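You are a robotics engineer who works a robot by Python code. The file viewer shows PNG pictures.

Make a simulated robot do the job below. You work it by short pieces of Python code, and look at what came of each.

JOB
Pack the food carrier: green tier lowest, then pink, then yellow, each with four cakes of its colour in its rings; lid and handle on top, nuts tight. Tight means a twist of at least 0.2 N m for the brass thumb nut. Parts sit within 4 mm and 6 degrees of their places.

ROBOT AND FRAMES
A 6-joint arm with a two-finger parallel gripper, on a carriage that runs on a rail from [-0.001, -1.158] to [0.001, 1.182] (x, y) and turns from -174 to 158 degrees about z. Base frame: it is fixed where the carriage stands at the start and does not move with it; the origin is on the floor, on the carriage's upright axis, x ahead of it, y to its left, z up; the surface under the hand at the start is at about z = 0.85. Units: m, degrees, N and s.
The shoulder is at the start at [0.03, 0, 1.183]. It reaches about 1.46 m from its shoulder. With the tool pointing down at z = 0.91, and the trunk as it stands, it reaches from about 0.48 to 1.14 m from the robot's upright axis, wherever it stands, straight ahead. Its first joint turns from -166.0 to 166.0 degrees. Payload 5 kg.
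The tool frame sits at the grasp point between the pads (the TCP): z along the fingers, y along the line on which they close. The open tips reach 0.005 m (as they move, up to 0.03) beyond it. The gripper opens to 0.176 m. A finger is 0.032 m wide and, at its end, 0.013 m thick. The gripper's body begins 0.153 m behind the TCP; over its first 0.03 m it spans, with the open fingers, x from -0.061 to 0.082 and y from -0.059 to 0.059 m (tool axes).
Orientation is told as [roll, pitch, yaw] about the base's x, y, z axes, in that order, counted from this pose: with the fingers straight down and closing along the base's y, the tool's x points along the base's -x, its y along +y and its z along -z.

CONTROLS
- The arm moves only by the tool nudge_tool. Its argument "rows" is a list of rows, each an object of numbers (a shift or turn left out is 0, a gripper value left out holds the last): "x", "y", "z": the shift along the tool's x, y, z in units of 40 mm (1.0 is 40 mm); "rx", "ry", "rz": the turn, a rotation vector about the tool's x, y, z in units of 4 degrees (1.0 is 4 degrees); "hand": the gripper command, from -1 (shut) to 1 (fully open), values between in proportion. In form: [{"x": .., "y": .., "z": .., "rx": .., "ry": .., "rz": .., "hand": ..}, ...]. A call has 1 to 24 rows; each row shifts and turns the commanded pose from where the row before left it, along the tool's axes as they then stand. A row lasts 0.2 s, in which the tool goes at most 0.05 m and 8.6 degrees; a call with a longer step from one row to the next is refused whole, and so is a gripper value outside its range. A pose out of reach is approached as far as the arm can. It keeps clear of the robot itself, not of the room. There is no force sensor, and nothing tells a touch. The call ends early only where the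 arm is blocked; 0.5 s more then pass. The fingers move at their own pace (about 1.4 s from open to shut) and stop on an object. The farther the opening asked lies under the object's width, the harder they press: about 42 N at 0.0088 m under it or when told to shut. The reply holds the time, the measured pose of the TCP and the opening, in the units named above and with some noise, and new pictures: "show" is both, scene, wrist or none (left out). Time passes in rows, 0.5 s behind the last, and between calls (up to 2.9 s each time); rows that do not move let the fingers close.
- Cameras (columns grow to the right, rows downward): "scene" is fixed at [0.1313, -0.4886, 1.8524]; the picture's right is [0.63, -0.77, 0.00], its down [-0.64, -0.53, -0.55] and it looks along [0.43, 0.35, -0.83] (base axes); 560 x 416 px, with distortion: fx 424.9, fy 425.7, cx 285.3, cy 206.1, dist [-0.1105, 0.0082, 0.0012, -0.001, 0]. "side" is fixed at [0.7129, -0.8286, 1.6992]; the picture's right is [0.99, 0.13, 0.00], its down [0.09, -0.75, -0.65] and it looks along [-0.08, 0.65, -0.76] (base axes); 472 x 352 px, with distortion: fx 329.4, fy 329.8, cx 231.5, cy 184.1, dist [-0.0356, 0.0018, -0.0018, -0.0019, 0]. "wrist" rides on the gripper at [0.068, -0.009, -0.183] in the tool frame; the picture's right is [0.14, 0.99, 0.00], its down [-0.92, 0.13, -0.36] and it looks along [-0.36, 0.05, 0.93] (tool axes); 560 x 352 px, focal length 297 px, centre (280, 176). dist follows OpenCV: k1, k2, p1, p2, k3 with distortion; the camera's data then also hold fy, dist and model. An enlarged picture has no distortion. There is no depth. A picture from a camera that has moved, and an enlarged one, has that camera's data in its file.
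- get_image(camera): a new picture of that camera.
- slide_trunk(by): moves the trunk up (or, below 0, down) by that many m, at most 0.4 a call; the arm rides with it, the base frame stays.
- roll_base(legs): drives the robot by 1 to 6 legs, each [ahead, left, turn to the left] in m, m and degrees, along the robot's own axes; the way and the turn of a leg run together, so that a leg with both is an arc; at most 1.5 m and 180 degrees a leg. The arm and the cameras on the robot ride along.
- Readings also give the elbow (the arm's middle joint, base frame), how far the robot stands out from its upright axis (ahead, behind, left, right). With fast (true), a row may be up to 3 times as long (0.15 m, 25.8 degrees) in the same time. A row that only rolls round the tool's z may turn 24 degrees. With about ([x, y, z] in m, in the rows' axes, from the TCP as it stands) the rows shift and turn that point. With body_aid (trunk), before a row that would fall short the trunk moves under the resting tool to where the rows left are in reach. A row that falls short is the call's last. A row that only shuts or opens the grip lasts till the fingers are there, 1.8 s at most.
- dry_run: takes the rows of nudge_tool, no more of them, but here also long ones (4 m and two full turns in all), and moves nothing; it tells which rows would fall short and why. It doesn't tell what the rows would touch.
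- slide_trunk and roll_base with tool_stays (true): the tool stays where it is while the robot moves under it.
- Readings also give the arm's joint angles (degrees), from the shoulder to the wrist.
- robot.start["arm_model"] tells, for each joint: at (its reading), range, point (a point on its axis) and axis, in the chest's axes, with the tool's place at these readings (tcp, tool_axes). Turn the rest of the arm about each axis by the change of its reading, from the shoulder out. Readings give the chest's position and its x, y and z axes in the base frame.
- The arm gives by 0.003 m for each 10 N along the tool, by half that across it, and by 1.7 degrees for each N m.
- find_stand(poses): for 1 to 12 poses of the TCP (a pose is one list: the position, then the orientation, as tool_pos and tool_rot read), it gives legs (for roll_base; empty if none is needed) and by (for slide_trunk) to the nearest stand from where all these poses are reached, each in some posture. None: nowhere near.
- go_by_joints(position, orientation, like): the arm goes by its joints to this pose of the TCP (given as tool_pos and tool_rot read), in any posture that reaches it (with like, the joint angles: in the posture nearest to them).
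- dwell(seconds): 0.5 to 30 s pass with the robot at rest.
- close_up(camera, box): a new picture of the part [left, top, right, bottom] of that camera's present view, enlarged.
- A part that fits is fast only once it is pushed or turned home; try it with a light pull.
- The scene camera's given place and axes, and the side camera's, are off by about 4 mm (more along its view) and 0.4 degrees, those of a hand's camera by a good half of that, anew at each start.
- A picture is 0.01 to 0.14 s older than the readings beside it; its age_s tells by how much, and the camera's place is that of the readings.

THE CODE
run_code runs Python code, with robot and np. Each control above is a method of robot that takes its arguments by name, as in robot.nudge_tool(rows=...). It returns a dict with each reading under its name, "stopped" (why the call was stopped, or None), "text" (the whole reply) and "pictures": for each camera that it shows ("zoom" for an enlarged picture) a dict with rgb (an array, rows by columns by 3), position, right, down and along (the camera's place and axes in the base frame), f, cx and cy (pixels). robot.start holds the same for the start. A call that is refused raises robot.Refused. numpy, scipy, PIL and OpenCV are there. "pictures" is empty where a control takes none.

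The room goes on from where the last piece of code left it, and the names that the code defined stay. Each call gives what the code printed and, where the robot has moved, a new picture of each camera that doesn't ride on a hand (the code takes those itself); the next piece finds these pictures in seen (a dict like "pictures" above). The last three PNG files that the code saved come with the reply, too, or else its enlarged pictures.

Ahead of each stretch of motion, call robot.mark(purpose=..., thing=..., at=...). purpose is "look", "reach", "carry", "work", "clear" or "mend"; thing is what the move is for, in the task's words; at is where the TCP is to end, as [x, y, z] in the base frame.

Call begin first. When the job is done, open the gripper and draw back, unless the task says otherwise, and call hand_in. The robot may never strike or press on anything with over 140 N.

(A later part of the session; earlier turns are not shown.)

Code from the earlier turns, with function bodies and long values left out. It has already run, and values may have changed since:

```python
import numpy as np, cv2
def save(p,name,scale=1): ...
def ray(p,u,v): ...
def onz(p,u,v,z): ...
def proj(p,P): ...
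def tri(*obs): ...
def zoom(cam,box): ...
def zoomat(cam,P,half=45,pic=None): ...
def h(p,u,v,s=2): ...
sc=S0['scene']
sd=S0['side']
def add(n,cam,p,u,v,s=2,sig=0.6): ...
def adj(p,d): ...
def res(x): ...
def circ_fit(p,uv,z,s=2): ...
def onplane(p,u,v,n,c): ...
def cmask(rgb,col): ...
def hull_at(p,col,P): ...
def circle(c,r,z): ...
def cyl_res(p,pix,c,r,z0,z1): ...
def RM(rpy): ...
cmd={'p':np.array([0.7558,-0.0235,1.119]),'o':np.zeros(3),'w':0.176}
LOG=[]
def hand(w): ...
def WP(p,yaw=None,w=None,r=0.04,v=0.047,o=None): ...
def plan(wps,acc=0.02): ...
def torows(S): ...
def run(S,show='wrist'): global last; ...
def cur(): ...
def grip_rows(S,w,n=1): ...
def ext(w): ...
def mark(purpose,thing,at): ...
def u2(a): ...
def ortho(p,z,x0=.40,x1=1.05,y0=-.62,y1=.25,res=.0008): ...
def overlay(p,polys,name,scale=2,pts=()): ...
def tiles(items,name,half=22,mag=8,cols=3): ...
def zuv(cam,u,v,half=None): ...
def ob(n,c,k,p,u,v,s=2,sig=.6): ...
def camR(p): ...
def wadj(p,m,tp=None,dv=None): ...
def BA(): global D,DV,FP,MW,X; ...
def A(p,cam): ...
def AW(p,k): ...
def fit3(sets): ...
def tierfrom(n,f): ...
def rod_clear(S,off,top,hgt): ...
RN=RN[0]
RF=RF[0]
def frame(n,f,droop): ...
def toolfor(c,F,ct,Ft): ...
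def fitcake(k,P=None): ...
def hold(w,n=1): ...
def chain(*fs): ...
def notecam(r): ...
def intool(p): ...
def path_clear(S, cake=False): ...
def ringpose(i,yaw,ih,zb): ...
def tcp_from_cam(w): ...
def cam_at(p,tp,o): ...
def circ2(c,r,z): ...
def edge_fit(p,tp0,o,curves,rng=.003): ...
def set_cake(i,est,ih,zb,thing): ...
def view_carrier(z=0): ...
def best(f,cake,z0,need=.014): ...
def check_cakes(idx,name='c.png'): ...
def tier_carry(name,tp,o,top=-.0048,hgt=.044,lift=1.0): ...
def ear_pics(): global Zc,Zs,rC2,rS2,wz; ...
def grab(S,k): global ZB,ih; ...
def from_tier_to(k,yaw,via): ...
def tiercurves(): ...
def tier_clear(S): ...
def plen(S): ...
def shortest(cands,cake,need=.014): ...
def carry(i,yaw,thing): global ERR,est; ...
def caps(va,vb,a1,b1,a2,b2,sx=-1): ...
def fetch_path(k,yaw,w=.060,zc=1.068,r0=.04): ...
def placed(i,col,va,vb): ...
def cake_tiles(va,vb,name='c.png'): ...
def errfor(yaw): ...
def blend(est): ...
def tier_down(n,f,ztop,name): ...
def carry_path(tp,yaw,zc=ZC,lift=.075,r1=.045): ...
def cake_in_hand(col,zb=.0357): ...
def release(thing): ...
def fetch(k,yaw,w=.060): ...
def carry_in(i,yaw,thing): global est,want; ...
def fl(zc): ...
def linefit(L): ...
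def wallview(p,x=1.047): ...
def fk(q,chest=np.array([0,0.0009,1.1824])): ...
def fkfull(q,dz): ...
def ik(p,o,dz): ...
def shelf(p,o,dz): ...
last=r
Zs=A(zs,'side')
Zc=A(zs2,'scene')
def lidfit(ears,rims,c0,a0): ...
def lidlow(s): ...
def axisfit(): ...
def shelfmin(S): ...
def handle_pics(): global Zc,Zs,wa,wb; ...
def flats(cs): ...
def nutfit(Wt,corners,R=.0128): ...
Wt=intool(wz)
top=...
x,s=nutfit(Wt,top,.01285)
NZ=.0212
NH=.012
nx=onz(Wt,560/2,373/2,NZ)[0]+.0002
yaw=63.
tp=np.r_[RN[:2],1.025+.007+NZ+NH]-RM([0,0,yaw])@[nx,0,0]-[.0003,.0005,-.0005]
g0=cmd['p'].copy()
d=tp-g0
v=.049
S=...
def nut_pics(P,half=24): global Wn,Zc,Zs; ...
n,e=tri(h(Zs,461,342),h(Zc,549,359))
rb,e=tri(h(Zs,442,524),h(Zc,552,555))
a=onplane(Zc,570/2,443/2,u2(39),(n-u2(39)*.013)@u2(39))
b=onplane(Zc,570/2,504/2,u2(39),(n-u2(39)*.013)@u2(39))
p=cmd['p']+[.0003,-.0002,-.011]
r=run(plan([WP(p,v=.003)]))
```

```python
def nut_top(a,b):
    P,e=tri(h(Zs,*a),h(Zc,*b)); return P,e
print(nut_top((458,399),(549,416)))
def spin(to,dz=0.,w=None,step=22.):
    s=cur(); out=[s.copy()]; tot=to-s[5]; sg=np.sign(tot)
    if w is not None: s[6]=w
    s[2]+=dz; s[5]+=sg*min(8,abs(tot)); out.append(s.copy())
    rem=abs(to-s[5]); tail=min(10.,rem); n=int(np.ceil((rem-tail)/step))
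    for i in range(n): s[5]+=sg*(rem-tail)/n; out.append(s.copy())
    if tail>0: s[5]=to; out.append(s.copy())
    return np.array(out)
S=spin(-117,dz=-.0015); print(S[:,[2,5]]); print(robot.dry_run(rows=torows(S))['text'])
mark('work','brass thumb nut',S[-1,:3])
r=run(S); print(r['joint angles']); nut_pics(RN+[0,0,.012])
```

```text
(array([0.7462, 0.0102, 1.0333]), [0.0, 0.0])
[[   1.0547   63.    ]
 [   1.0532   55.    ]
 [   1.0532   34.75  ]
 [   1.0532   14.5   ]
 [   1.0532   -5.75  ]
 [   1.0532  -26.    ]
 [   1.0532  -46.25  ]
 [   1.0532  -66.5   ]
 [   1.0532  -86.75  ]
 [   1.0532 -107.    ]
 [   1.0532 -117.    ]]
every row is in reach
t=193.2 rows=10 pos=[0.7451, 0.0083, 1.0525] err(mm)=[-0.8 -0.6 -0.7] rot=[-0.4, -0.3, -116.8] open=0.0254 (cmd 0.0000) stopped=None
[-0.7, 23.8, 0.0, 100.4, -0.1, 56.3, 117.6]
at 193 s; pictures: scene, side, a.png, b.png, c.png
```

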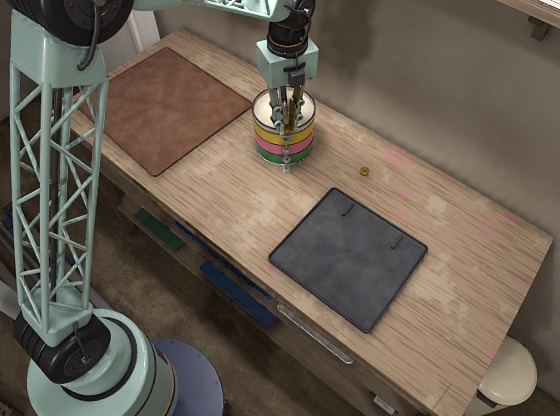

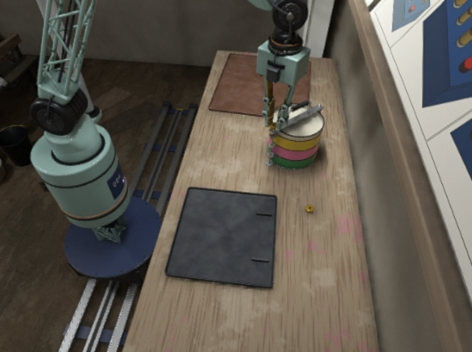

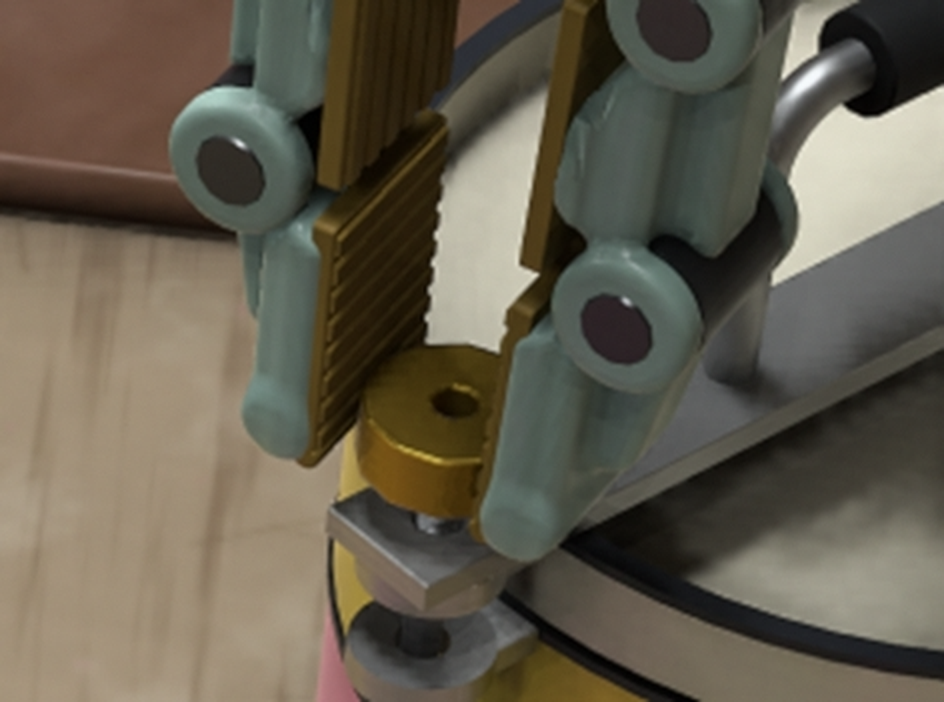

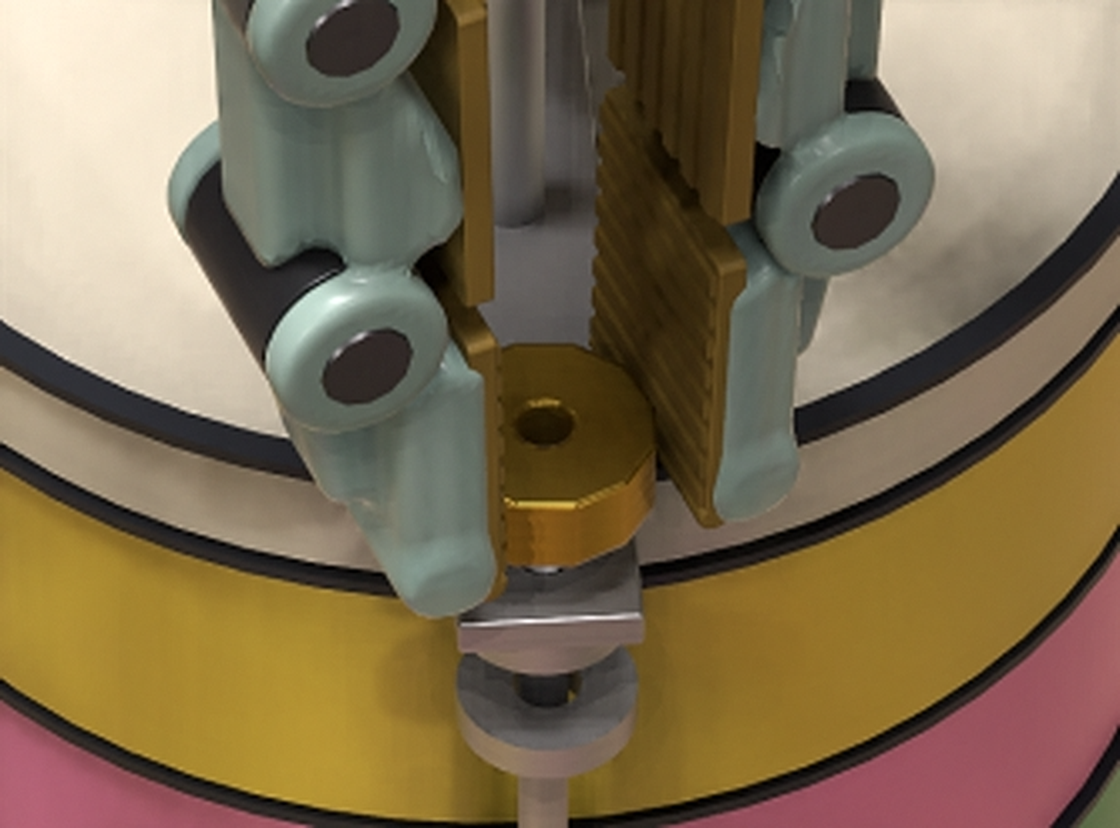

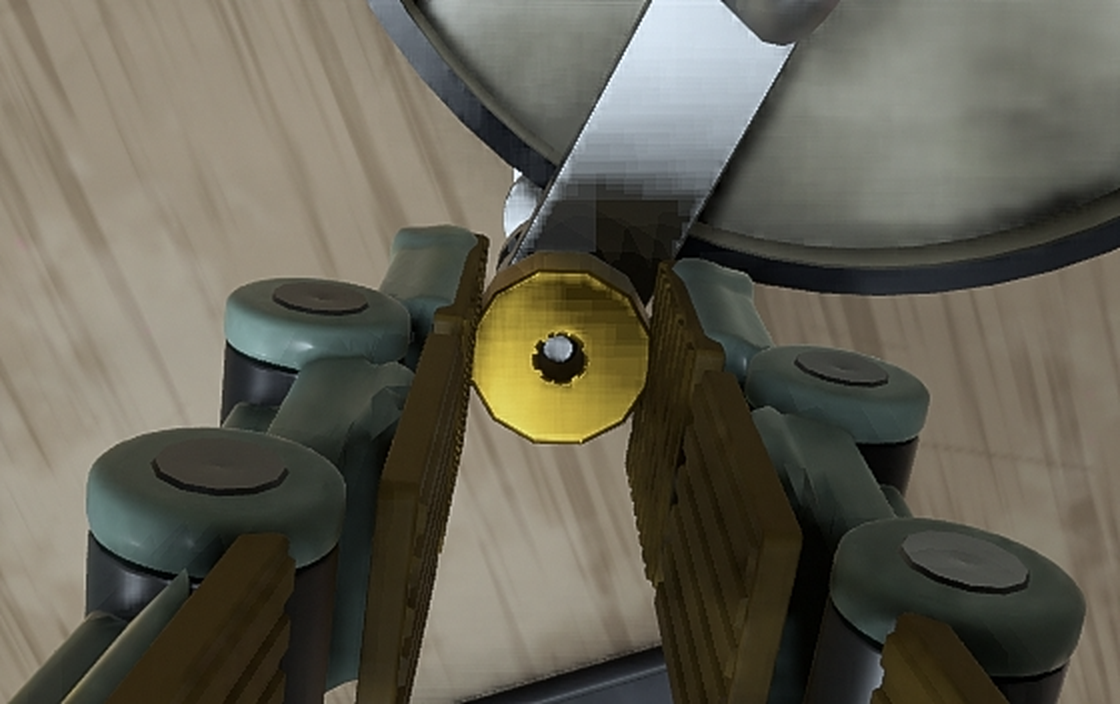

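```python
print(nut_top((454,402),(545,422)))
print('bar corners',tri(h(Zs,328,506),h(Zc,459,621)),tri(h(Zs,426,590),h(Zc,642,616)))
wz=zuv('wrist',283,160,46); Wt=intool(wz); save(wz,'c.png',2)
a,b=zoom('side',[255,90,335,162]),zoom('scene',[238,105,330,175]); save(a,'a.png',2); save(b,'b.png',2)
```

```text
(array([0.7457, 0.0104, 1.0326]), [0.0, 0.0])
bar corners (array([0.7298, 0.0103, 1.0122]), [0.1, 0.1]) (array([ 0.7446, -0.0053,  1.0115]), [0.1, 0.1])
at 193 s; pictures: c.png, a.png, b.png
```

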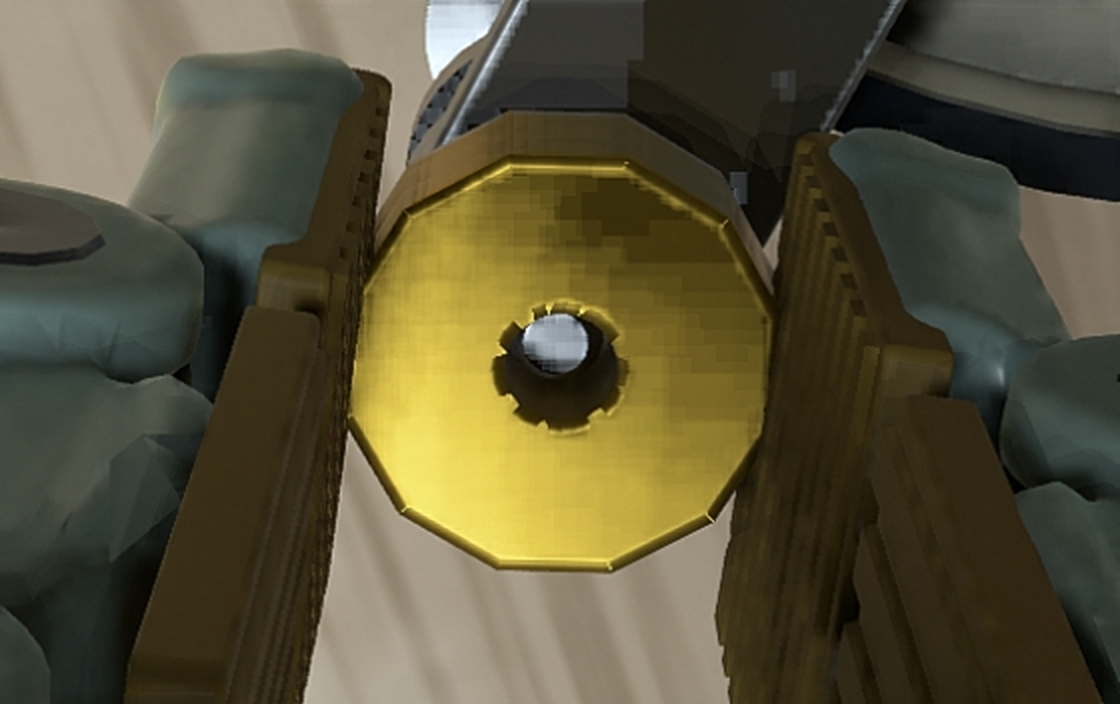

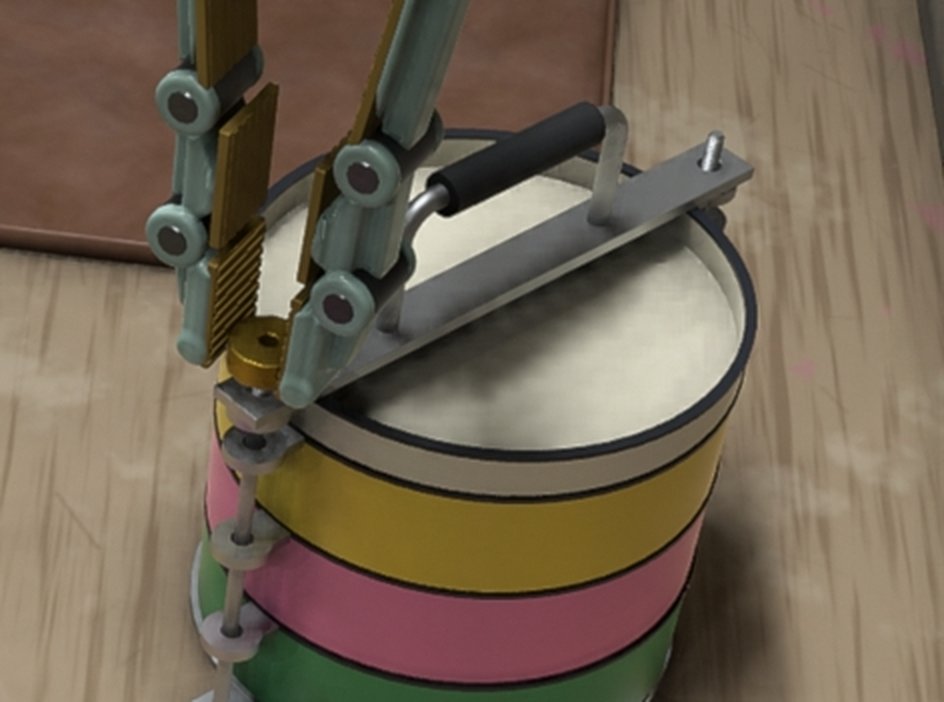

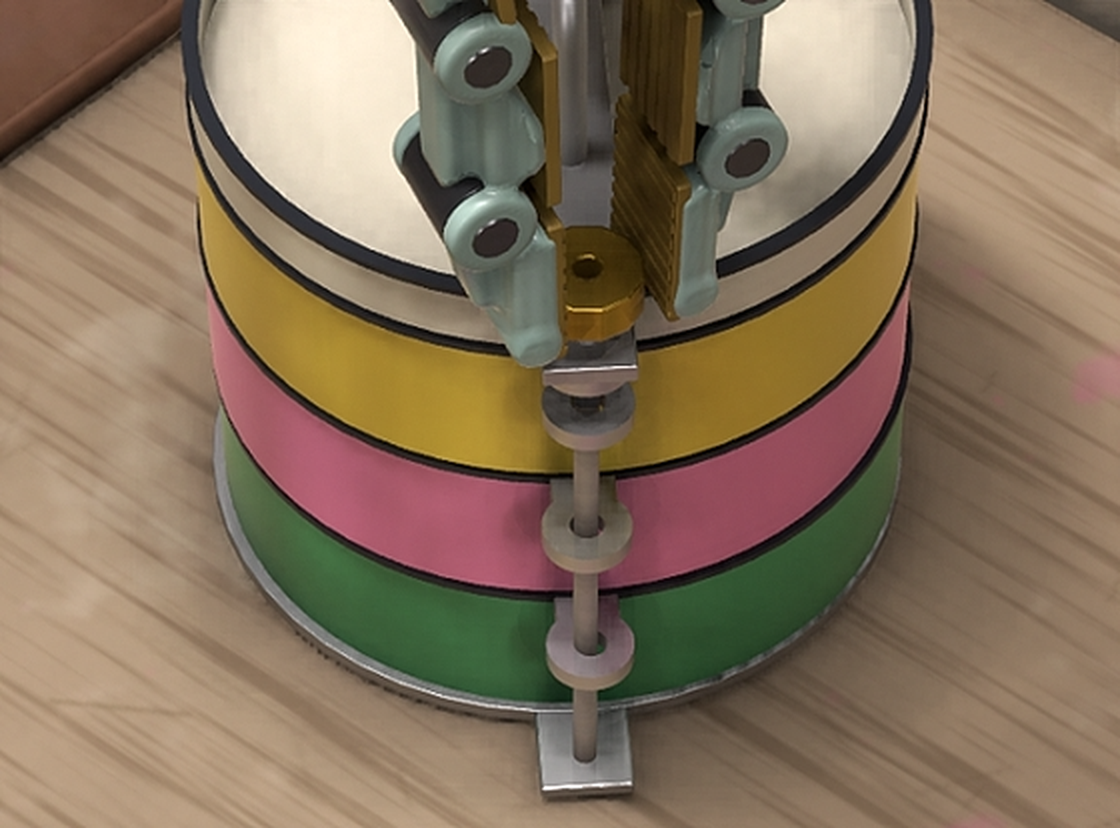

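```python
def rewind(to,w=.034,dxy=(0,0),dz=0.):
    s=cur(); out=[s.copy()]; s[6]=w; out.append(s.copy())
    s[:2]+=dxy; s[2]+=dz; s[5]+=8; out.append(s.copy())
    rem=to-s[5]-10; n=int(np.ceil(rem/23.5))
    for i in range(n): s[5]+=rem/n; out.append(s.copy())
    s[5]=to; out.append(s.copy()); return np.array(out)
S=chain(lambda:spin(-163),lambda:rewind(164,dxy=(0,.0006),dz=.0005)); print(len(S)); print(robot.dry_run(rows=torows(S))['text'])
r=run(S); print(r['joint angles']); nut_pics(RN+[0,0,.012]); wz=zuv('wrist',283,160,46); Wt=intool(wz); save(wz,'c.png',2)
```

```text
22
every row is in reach
t=198.9 rows=21 pos=[0.7461, 0.0105, 1.0517] err(mm)=[ 0.2  1.  -2. ] rot=[-0.4, -0.3, 164.3] open=0.034 (cmd 0.0340) stopped=None
[-0.6, 23.7, 0.0, 100.5, 0.5, 55.9, -163.9]
at 199 s; pictures: scene, side, a.png, b.png, c.png
```

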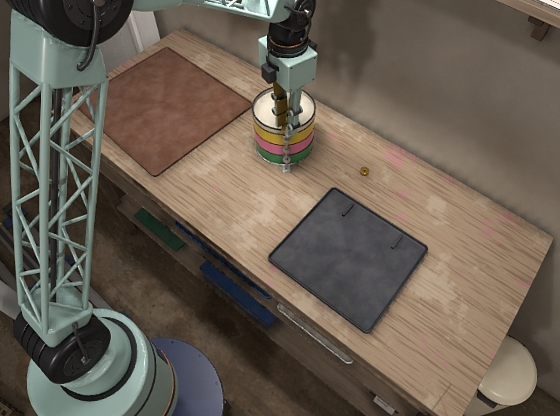

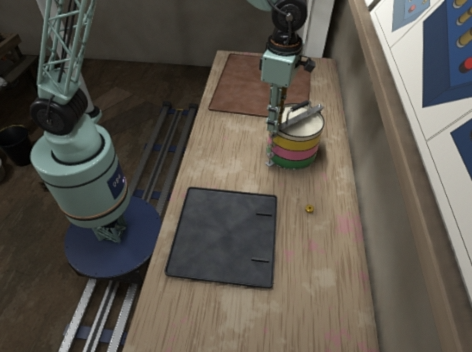

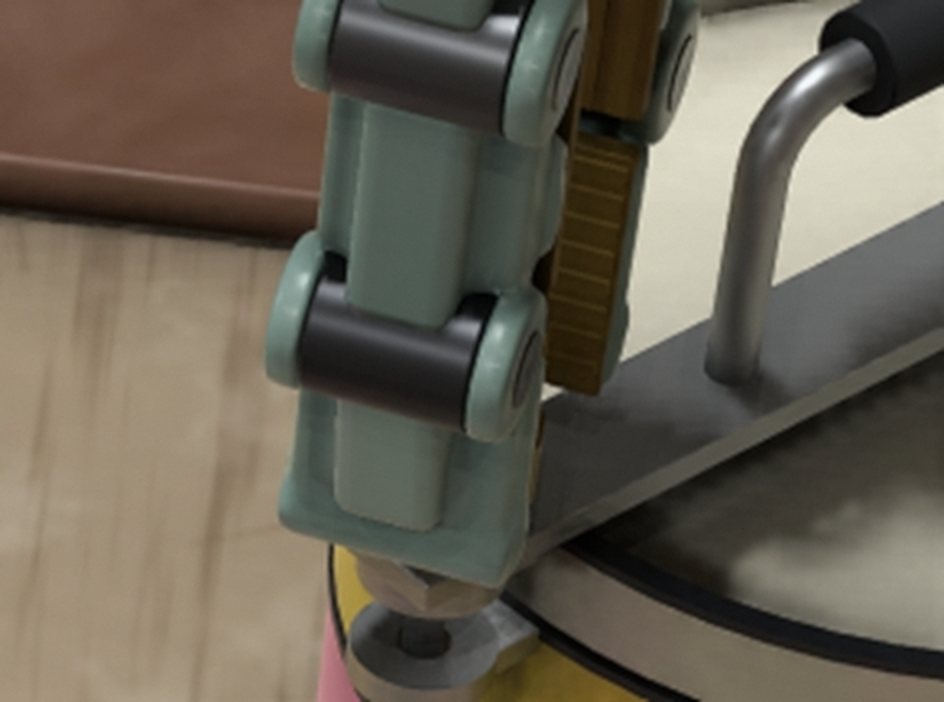

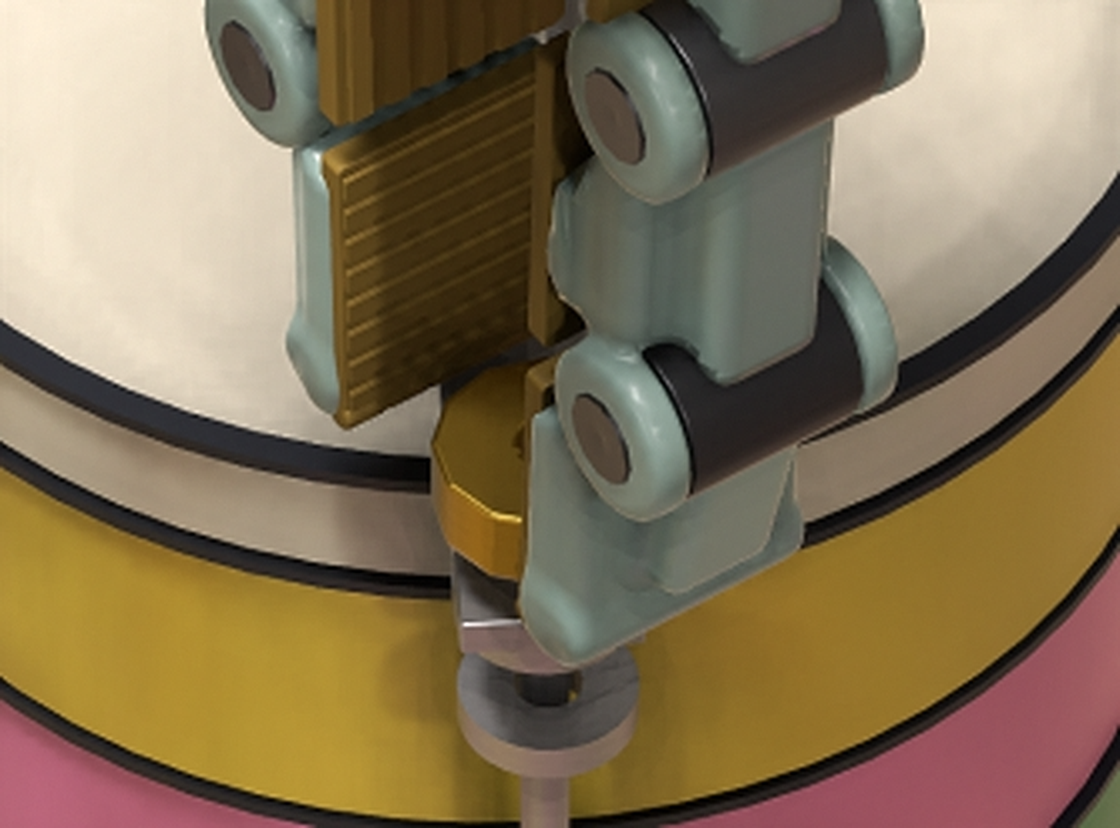

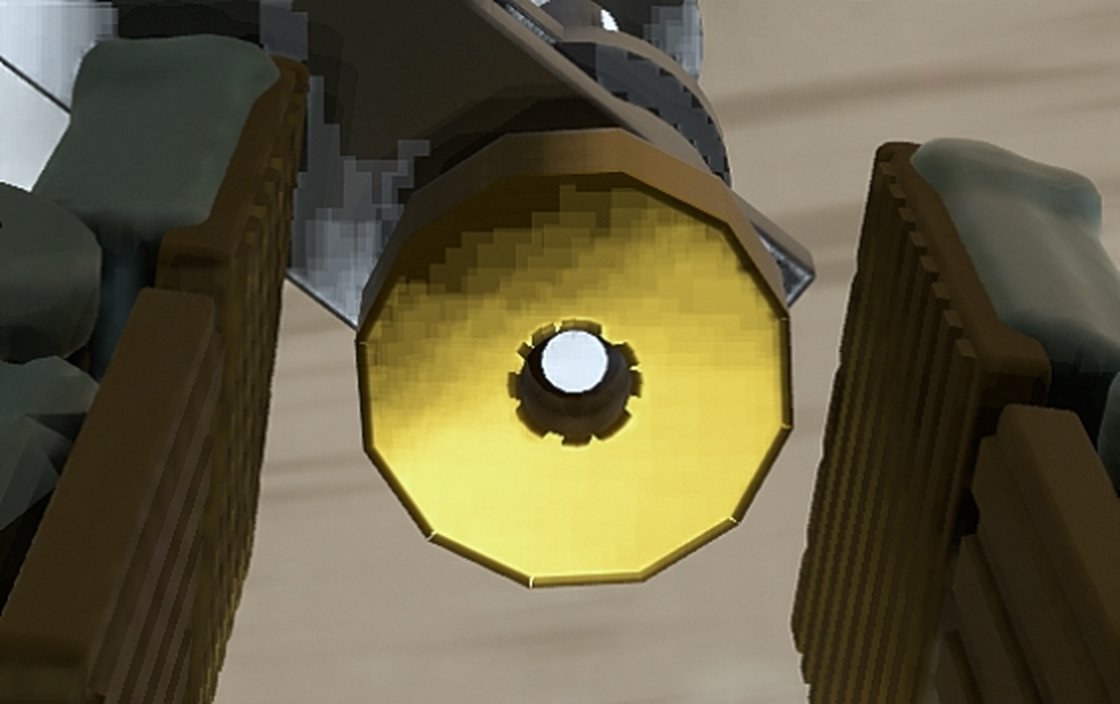

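```python
mark('work','brass thumb nut',[0.7459,0.0095,1.0527])
W0=zuv('wrist',283,160,46); save(W0,'w0.png',2)
S=chain(lambda:hold(0.),lambda:spin(-163,dz=-.001))
run(S,'none')
W1=zuv('wrist',283,160,46); save(W1,'w1.png',2)
a=zoomat('side',[.7459,.0094,1.025],20,sd); save(a,'a.png',2)
print(last['text'])
```

```text
t=203.8 rows=18 pos=[0.7452, 0.0098, 1.0511] err(mm)=[-0.7  0.3 -1.6] rot=[-0.3, 0.2, -163.1] open=0.0253 (cmd 0.0000) stopped=None
clock: 203.8
tool_pos: [0.7452, 0.0098, 1.0511]
tool_rot: [-0.3, 0.2, -163.1]
opening: 0.0253
joint angles: [-0.6, 23.6, 0.0, 100.8, 0.4, 55.4, 163.5]
elbow: [0.3329, 0.004, 1.6118]
joints allow a turn about the tool's z of: [10.0, -330.0]
trunk travel left (down, up): [-0.002, 0.348]
robot x, y, heading: [-0.007, 0.0005, 0.1]
stands out: [0.831, 0.247, 1.412, 1.388]
chest position: [0.0009, -0.0005, 1.0368]
chest axes: [[1.0, 0.0009, -0.0001], [-0.0009, 1.0, 0.0001], [0.0001, -0.0001, 1.0]]
at 204 s; pictures: scene, side, w0.png, w1.png, a.png
```

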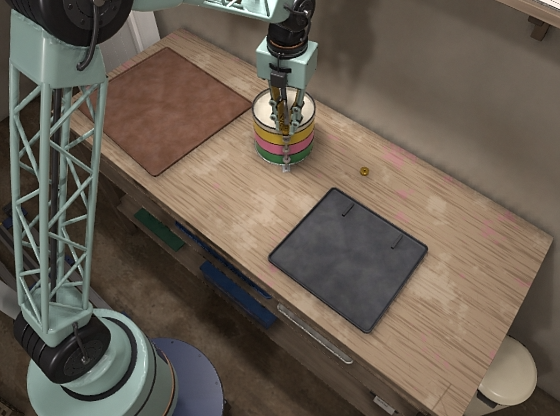

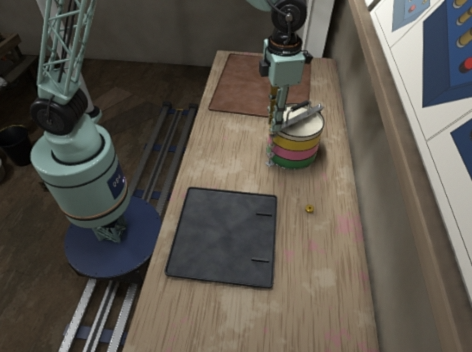

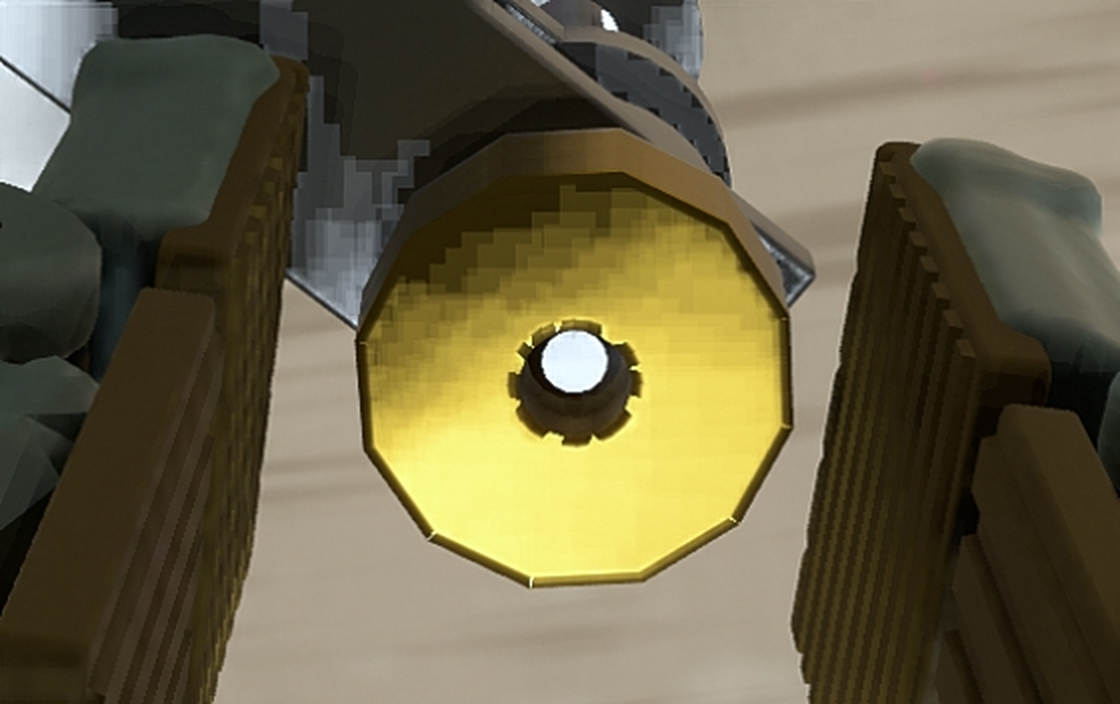

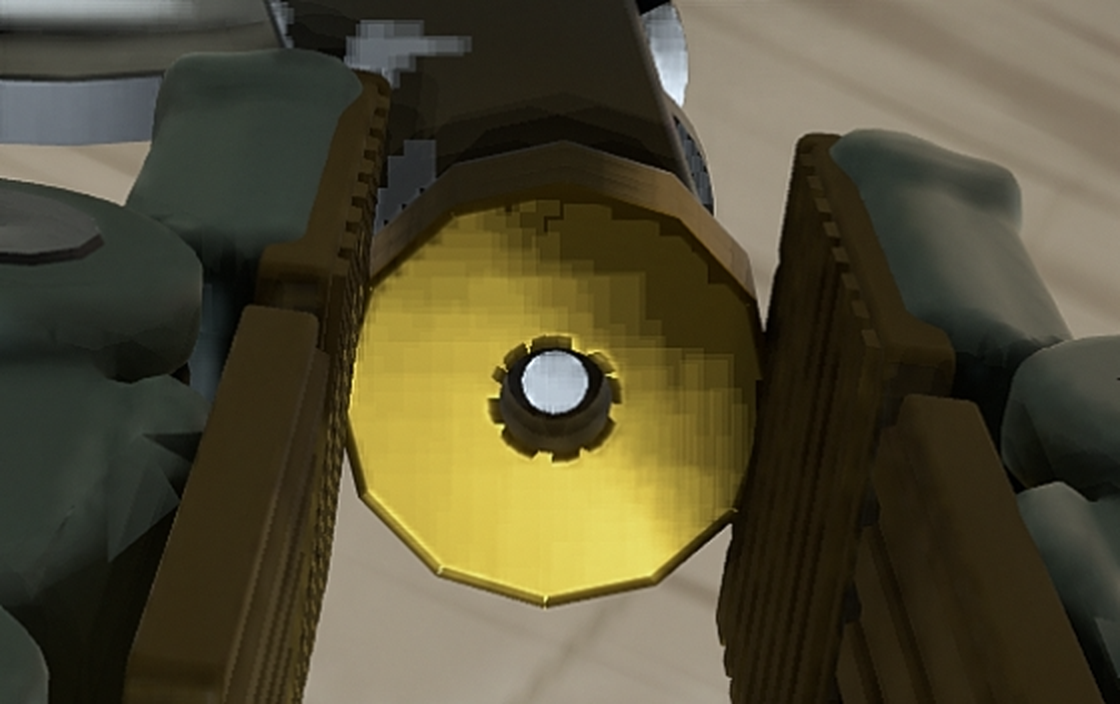

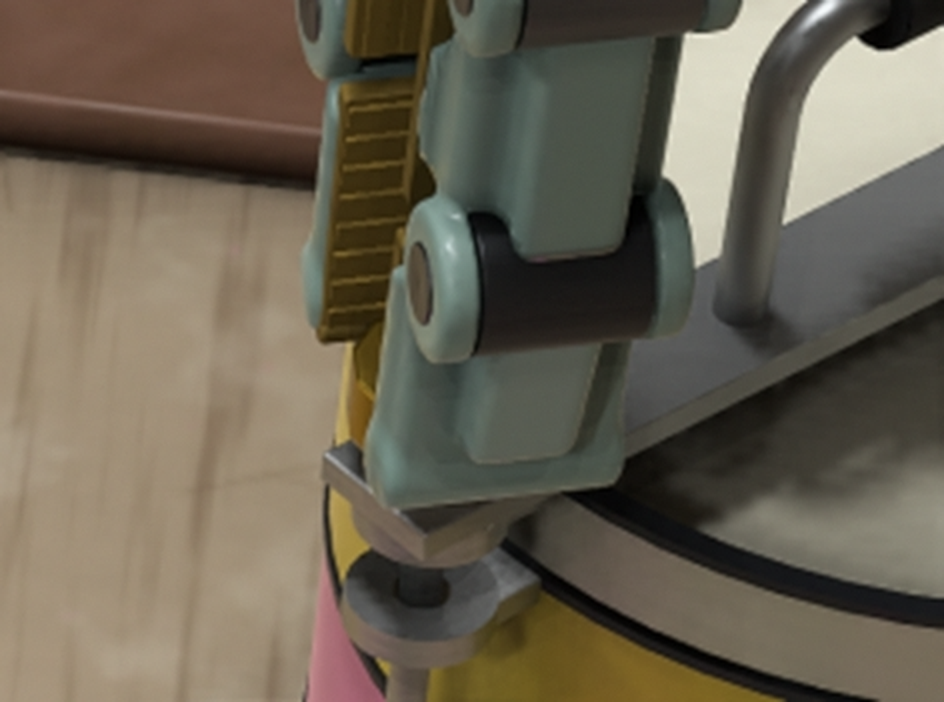

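```python
import cv2
def tipnut(W,show=None):
    im=W['rgb'].astype(float); r,g,b=im[...,0],im[...,1],im[...,2]
    Y=((r-b)>70)&(r>95)&(g>0.62*r)
    n,lab,st,cen=cv2.connectedComponentsWithStats(Y.astype(np.uint8)); k=1+np.argmax(st[1:,4])
    c=cen[k]
    yy,xx=np.mgrid[:im.shape[0],:im.shape[1]]
    M=(b>150)&(b>=r-12)&(np.hypot(xx-c[0],yy-c[1])<60)
    n,lab,st,cen=cv2.connectedComponentsWithStats(M.astype(np.uint8))
    if n<2: return c,None,0
    k=1+np.argmax(st[1:,4]); return c,cen[k],st[k,4]
for W,l in [(W0,LOG[-2]),(W1,LOG[-1])]:
    c,t,ar=tipnut(W); Wt=intool(W); zt=l[2][2]-1.0252
    P=onz(Wt,t[0],t[1],zt); print(c*2,t*2,ar,2*np.sqrt(ar/np.pi),'tool',np.round(P*1000,2),l[2],l[3], 'base',l[2]+RM(l[3])@(P-[-.0002,.0013,0]))
```

```text
[583.8601 404.3647] [573.8241 360.4095] 796 31.83549399034338 tool [-0.79  2.36 26.5 ] [0.7461 0.0105 1.0517] [ -0.4  -0.3 164.3] base [0.7452 0.0099 1.0252]
[518.8031 430.8156] [553.9499 381.8021] 758 31.066309322306914 tool [-2.12  1.32 25.9 ] [0.7452 0.0098 1.0511] [  -0.3    0.2 -163.1] base [0.7434 0.0094 1.0252]
at 204 s; pictures: none, as the robot has not moved
```

```python
from PIL import Image
N1=np.array([0.8833,-0.1782,0.861])
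a=zoomat('side',N1,20,sd); b=zoomat('scene',N1,24,sc)
def crop(p,c,hw,k,g=1.):
    im=p['rgb']; x,y=int(c[0]),int(c[1]); t=im[max(0,y-hw):y+hw,max(0,x-hw):x+hw].astype(float)/255
    return cv2.resize((np.clip(t,0,1)**g*255).astype(np.uint8),None,fx=k,fy=k,interpolation=cv2.INTER_CUBIC)
Za=A(a,'side');Zb=A(b,'scene')
ca=proj(Za,N1);cb=proj(Zb,N1); print(ca,cb)
Image.fromarray(np.hstack([crop(a,ca,80,4,.8),crop(b,cb,80,4,.8)])).save('a.png')
e=lambda W:cv2.resize((np.clip(W['rgb'][:130,150:400].astype(float)/70,0,1)*255).astype(np.uint8),None,fx=4,fy=4,interpolation=cv2.INTER_CUBIC)
Image.fromarray(np.vstack([e(W0),e(W1)])).save('b.png')
r=robot.get_image(camera='wrist'); print([k for k in r.keys()]); print(r['text'])
```

```text
[[231.0175 194.554 ]] [[272.0266 202.439 ]]
Traceback (most recent call last):
  File "code105", line 9, in <module>
    Image.fromarray(np.hstack([crop(a,ca,80,4,.8),crop(b,cb,80,4,.8)])).save('a.png')
                               ~~~~^^^^^^^^^^^^^^
  File "code105", line 5, in crop
    im=p['rgb']; x,y=int(c[0]),int(c[1]); t=im[max(0,y-hw):y+hw,max(0,x-hw):x+hw].astype(float)/255
                     ~~~^^^^^^
TypeError: only length-1 arrays can be converted to Python scalars
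at 204 s; pictures: 441_zoom.png, 442_zoom.png
```

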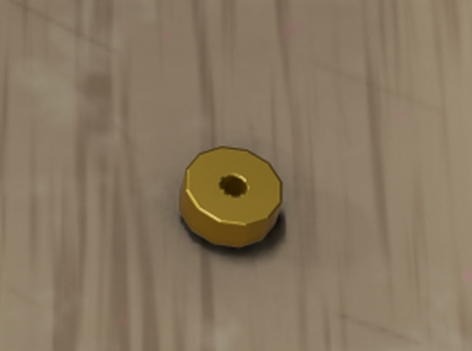

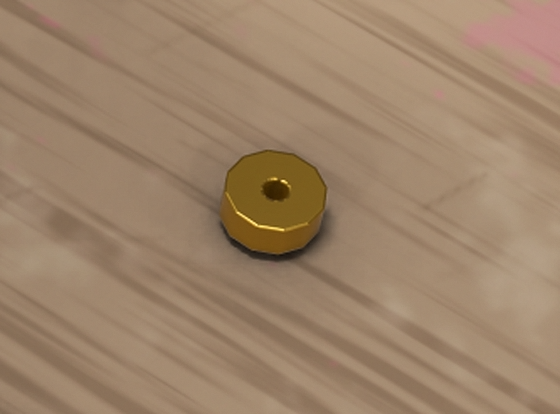

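```python
ca=ca[0];cb=cb[0]
Image.fromarray(np.hstack([crop(a,ca,80,4,.8),crop(b,cb,80,4,.8)])).save('a.png')
e=lambda W:cv2.resize((np.clip(W['rgb'][:130,150:400].astype(float)/70,0,1)*255).astype(np.uint8),None,fx=4,fy=4,interpolation=cv2.INTER_CUBIC)
Image.fromarray(np.vstack([e(W0),e(W1)])).save('b.png')
r=robot.get_image(camera='wrist'); print([k for k in r.keys()]); print(r['text'])
```

```text
['stopped', 'text', 'taken', 'pictures']
taken
at 204 s; pictures: a.png, b.png
```

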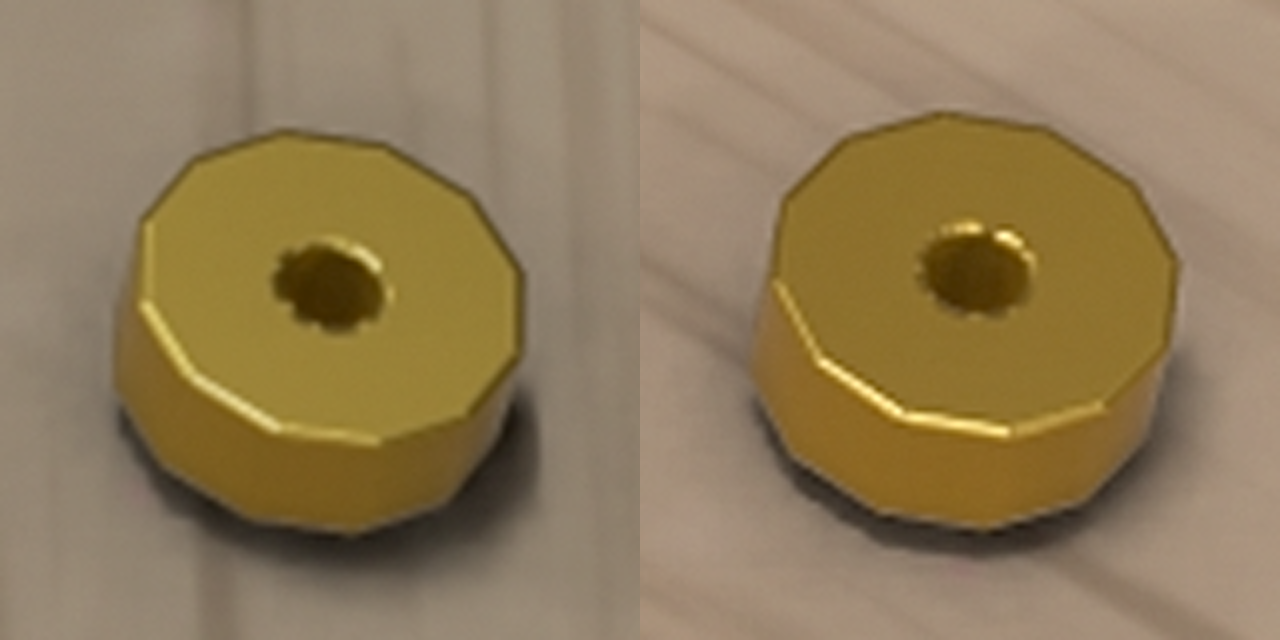

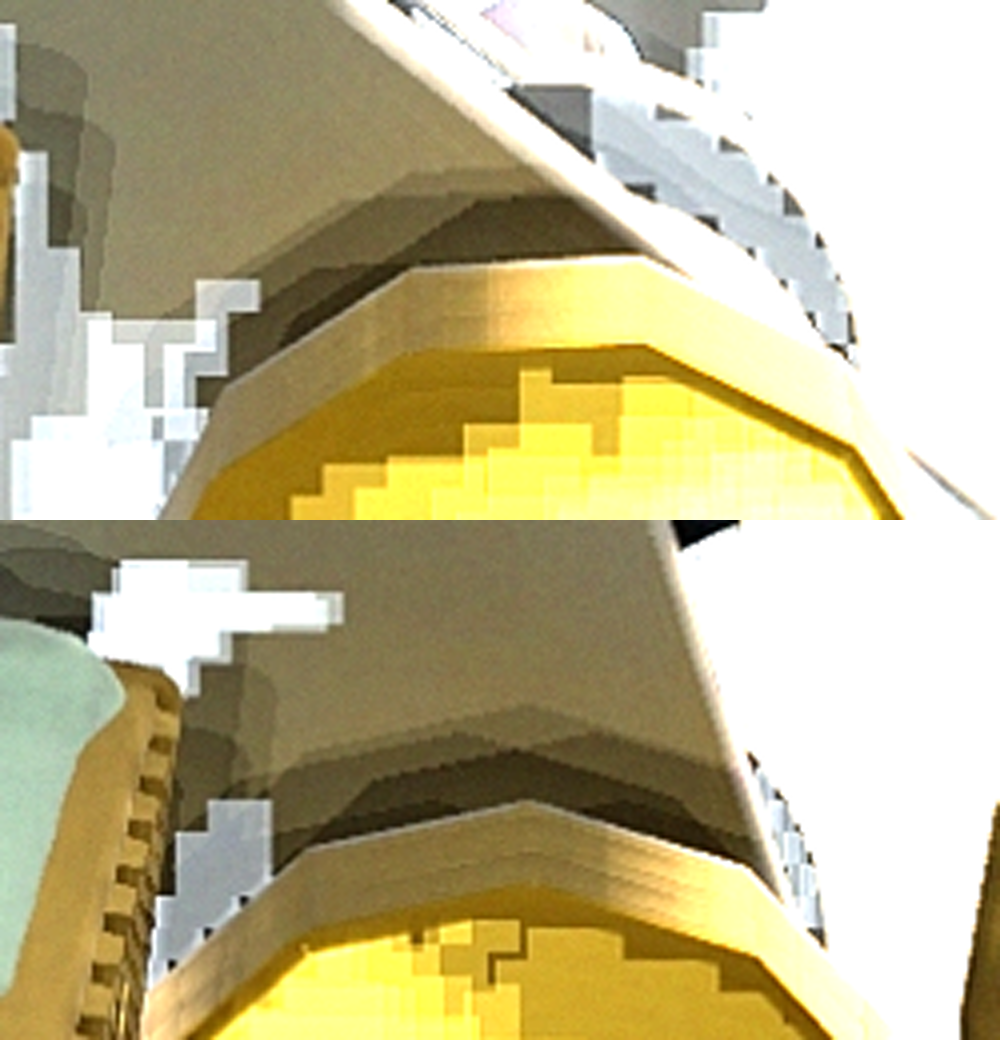

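```python
from scipy import ndimage as ndi
def warp(p,c,z,half=.04,n=200):
    g=np.linspace(-half,half,n); X,Y=np.meshgrid(c[0]+g,c[1]+g); P=np.c_[X.ravel(),Y.ravel(),np.full(X.size,z)]
    uv=proj(p,P).astype(np.float32); im=p['rgb'].astype(np.float32).mean(2)
    ok=(uv[:,0]>2)&(uv[:,0]<im.shape[1]-3)&(uv[:,1]>2)&(uv[:,1]<im.shape[0]-3)
    return cv2.remap(im,uv[:,0].reshape(n,n),uv[:,1].reshape(n,n),cv2.INTER_LINEAR,borderMode=cv2.BORDER_REPLICATE),ok.reshape(n,n),np.hypot(X-c[0],Y-c[1])
# top face corners/centre
def tc(u,v,c): return (c[0].astype(int)-80+(u+.5)/4-.5, c[1].astype(int)-80+(v+.5)/4-.5)
sa=[(283,130),(387,145),(474,195),(524,272),(522,352),(470,416),(382,445),(278,432),(195,378),(142,300),(143,219),(194,159)]
sb=[(943,112),(1046,126),(1134,182),(1180,263),(1170,342),(1105,407),(1008,434),(903,414),(821,358),(773,279),(781,204),(843,141)]
Pa=[tc(u,v,ca) for u,v in sa]; Pb=[tc(u-640,v,cb) for u,v in sb]
for z in np.arange(.863,.869,.001):
    qa=np.array([onz(Za,u,v,z) for u,v in Pa]); qb=np.array([onz(Zb,u,v,z) for u,v in Pb]); d=(qa.mean(0)-qb.mean(0))*1000
    print(round(z,4),np.round(d,2),np.round(qa.mean(0),4),np.round(np.linalg.norm(qa-qa.mean(0),axis=1).mean()*1000,2),np.round(np.linalg.norm(qb-qb.mean(0),axis=1).mean()*1000,2))
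for z in np.arange(.850,.8575,.0005):
    wa,oa,rr=warp(Za,N1,z); wb,ob,_=warp(Zb,N1,z); hp=lambda w:ndi.gaussian_filter(w,1)-ndi.gaussian_filter(w,6)
    m=oa&ob&(rr>.032); print(round(z,4),round(np.corrcoef(hp(wa)[m],hp(wb)[m])[0,1],3),end=' | ')
# lower edge
la=[(115,384),(165,468),(247,521),(352,535),(440,504)]; lb=[(754,372),(797,459),(877,513),(985,529),(1083,499)]
for L,Z,c,o in [(la,Za,ca,0),(lb,Zb,cb,640)]:
    q0=np.array([onz(Z,*tc(u-o,v,c),.8661) for u,v in (sa if o==0 else sb)]); C0=q0.mean(0); R_=np.linalg.norm(q0-C0,axis=1).mean()
    for z in [.853,.854,.855,.856,.857]:
        q=np.array([onz(Z,*tc(u-o,v,c),z) for u,v in L]); print(z,np.round((np.linalg.norm(q[:,:2]-C0[:2],axis=1)-R_)*1000,2))
```

```text
0.863 [-2.12  0.66 -0.  ] [ 0.8837 -0.1765  0.863 ] 13.32 13.31
0.864 [-1.56  0.2   0.  ] [ 0.8835 -0.1773  0.864 ] 13.3 13.29
0.865 [-1.   -0.26  0.  ] [ 0.8833 -0.178   0.865 ] 13.28 13.28
0.866 [-0.44 -0.72  0.  ] [ 0.8831 -0.1788  0.866 ] 13.27 13.27
0.867 [ 0.12 -1.19  0.  ] [ 0.8829 -0.1796  0.867 ] 13.25 13.25
0.868 [ 0.68 -1.65  0.  ] [ 0.8827 -0.1804  0.868 ] 13.24 13.24
0.869 [ 1.24 -2.11  0.  ] [ 0.8825 -0.1811  0.869 ] 13.22 13.23
0.85 0.054 | 0.8505 0.242 | 0.851 0.441 | 0.8515 0.635 | 0.852 0.805 | 0.8525 0.922 | 0.853 0.968 | 0.8535 0.942 | 0.854 0.851 | 0.8545 0.709 | 0.855 0.53 | 0.8555 0.333 | 0.856 0.139 | 0.8565 -0.035 | 0.857 -0.182 | 0.8575 -0.307 | 0.853 [-0.88 -1.81 -1.96 -1.8  -1.2 ]
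0.854 [-0.66 -1.19 -1.18 -1.14 -0.87]
0.855 [-0.39 -0.55 -0.41 -0.46 -0.5 ]
0.856 [-0.08  0.1   0.37  0.23 -0.1 ]
0.857 [0.26 0.76 1.14 0.92 0.34]
0.853 [-0.85 -1.84 -2.19 -2.16 -1.43]
0.854 [-0.73 -1.27 -1.4  -1.43 -1.02]
0.855 [-0.55 -0.67 -0.61 -0.69 -0.58]
0.856 [-0.32 -0.05  0.18  0.06 -0.1 ]
0.857 [-0.05  0.59  0.97  0.82  0.41]
at 204 s; pictures: none, as the robot has not moved
```

```python
PF=np.array([.8995,.1555,1.018])
a=zoomat('side',PF,20,sd); b=zoomat('scene',PF,24,sc)
Za=A(a,'side');Zb=A(b,'scene')
ca=proj(Za,PF)[0];cb=proj(Zb,PF)[0]; print(ca,cb)
Image.fromarray(np.hstack([crop(a,ca,80,4,.8),crop(b,cb,80,4,.8)])).save('a.png')
import glob,os
print(sorted(glob.glob('*.png'))[-30:])
```

```text
[231.46   191.2922] [270.645  201.3205]
['a.png', 'b.png', 'c.png', 'w0.png', 'w1.png']
at 204 s; pictures: a.png
```

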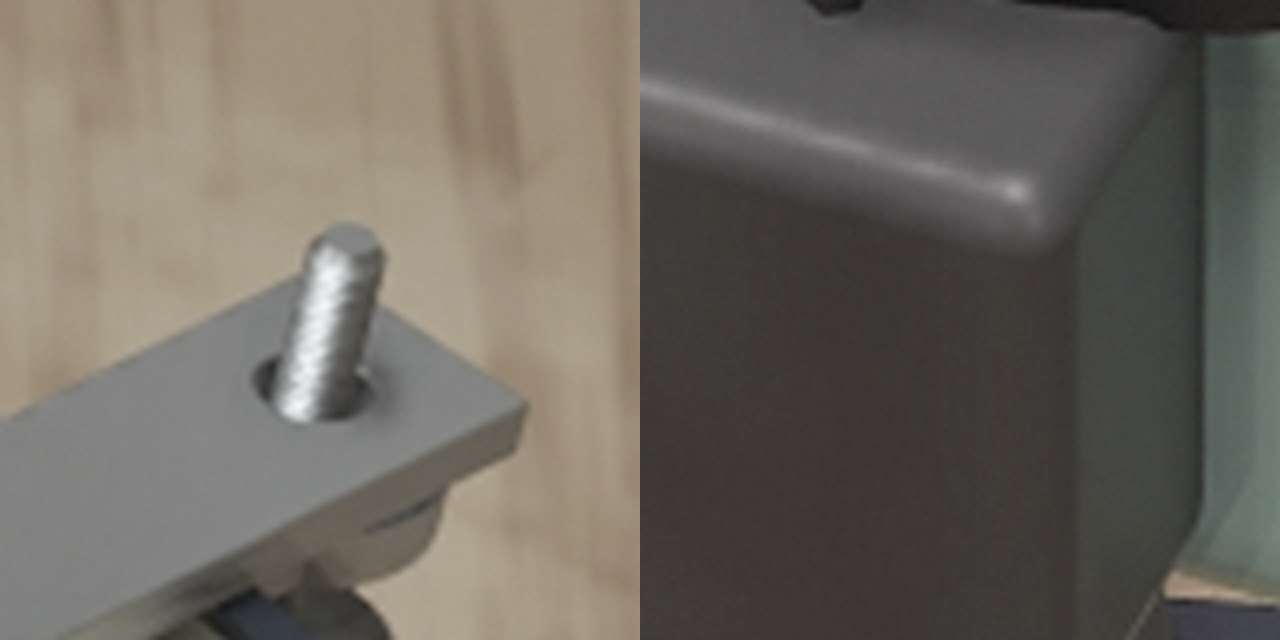

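```python
t=tc(352,240,ca); hc=tc(315,387,ca); print(t,hc)
for z in [1.010,1.011,1.012,1.013]:
    print('hole',z,np.round(onz(Za,*hc,z),4))
for z in [1.024,1.025,1.026,1.027,1.028]:
    print('tip',z,np.round(onz(Za,*t,z),4))
print(RF,RN)
```

```text
(np.float64(238.625), np.float64(170.625)) (np.float64(229.375), np.float64(207.375))
hole 1.01 [0.9007 0.1588 1.01  ]
hole 1.011 [0.9004 0.1573 1.011 ]
hole 1.012 [0.9001 0.1559 1.012 ]
hole 1.013 [0.8999 0.1545 1.013 ]
tip 1.024 [0.9005 0.1576 1.024 ]
tip 1.025 [0.9002 0.1562 1.025 ]
tip 1.026 [0.8999 0.1547 1.026 ]
tip 1.027 [0.8997 0.1533 1.027 ]
tip 1.028 [0.8994 0.1518 1.028 ]
[0.8995 0.1555 1.0249] [0.7459 0.0094 1.0252]
at 204 s; pictures: none, as the robot has not moved
```

```python
mark('work','brass thumb nut',[0.7449,0.0091,1.0522])
S=rewind(164,dxy=(-.001,-.0004),dz=-.0005)
run(S,'none')
W2=zuv('wrist',283,160,46); save(W2,'w1.png',2)
def tipinfo(W):
    c,t,ar=tipnut(W); Wt=intool(W); l=LOG[-1]; P=onz(Wt,t[0],t[1],l[2][2]-1.0252)-[-.0002,.0013,0]
    d=RM(cmd['o'])@P; print('tip px',np.round(t*2,1),'area',ar,'tool mm',np.round(P*1000,2),'base offset mm',np.round(d[:2]*1000,2),'abs',np.round(l[2]+d,4)); return d[:2]
d=tipinfo(W2)
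```

```text
t=208.7 rows=17 pos=[0.7436, 0.0088, 1.051] err(mm)=[-1.3 -0.3 -1.2] rot=[-0.5, -0.1, 164.3] open=0.0341 (cmd 0.0340) stopped=None
tip px [564.4 357.5] area 795 tool mm [-0.25  0.43 25.8 ] base offset mm [-0.36 -0.34] abs [0.7432 0.0085 1.0252]
at 209 s; pictures: scene, side, w1.png
```

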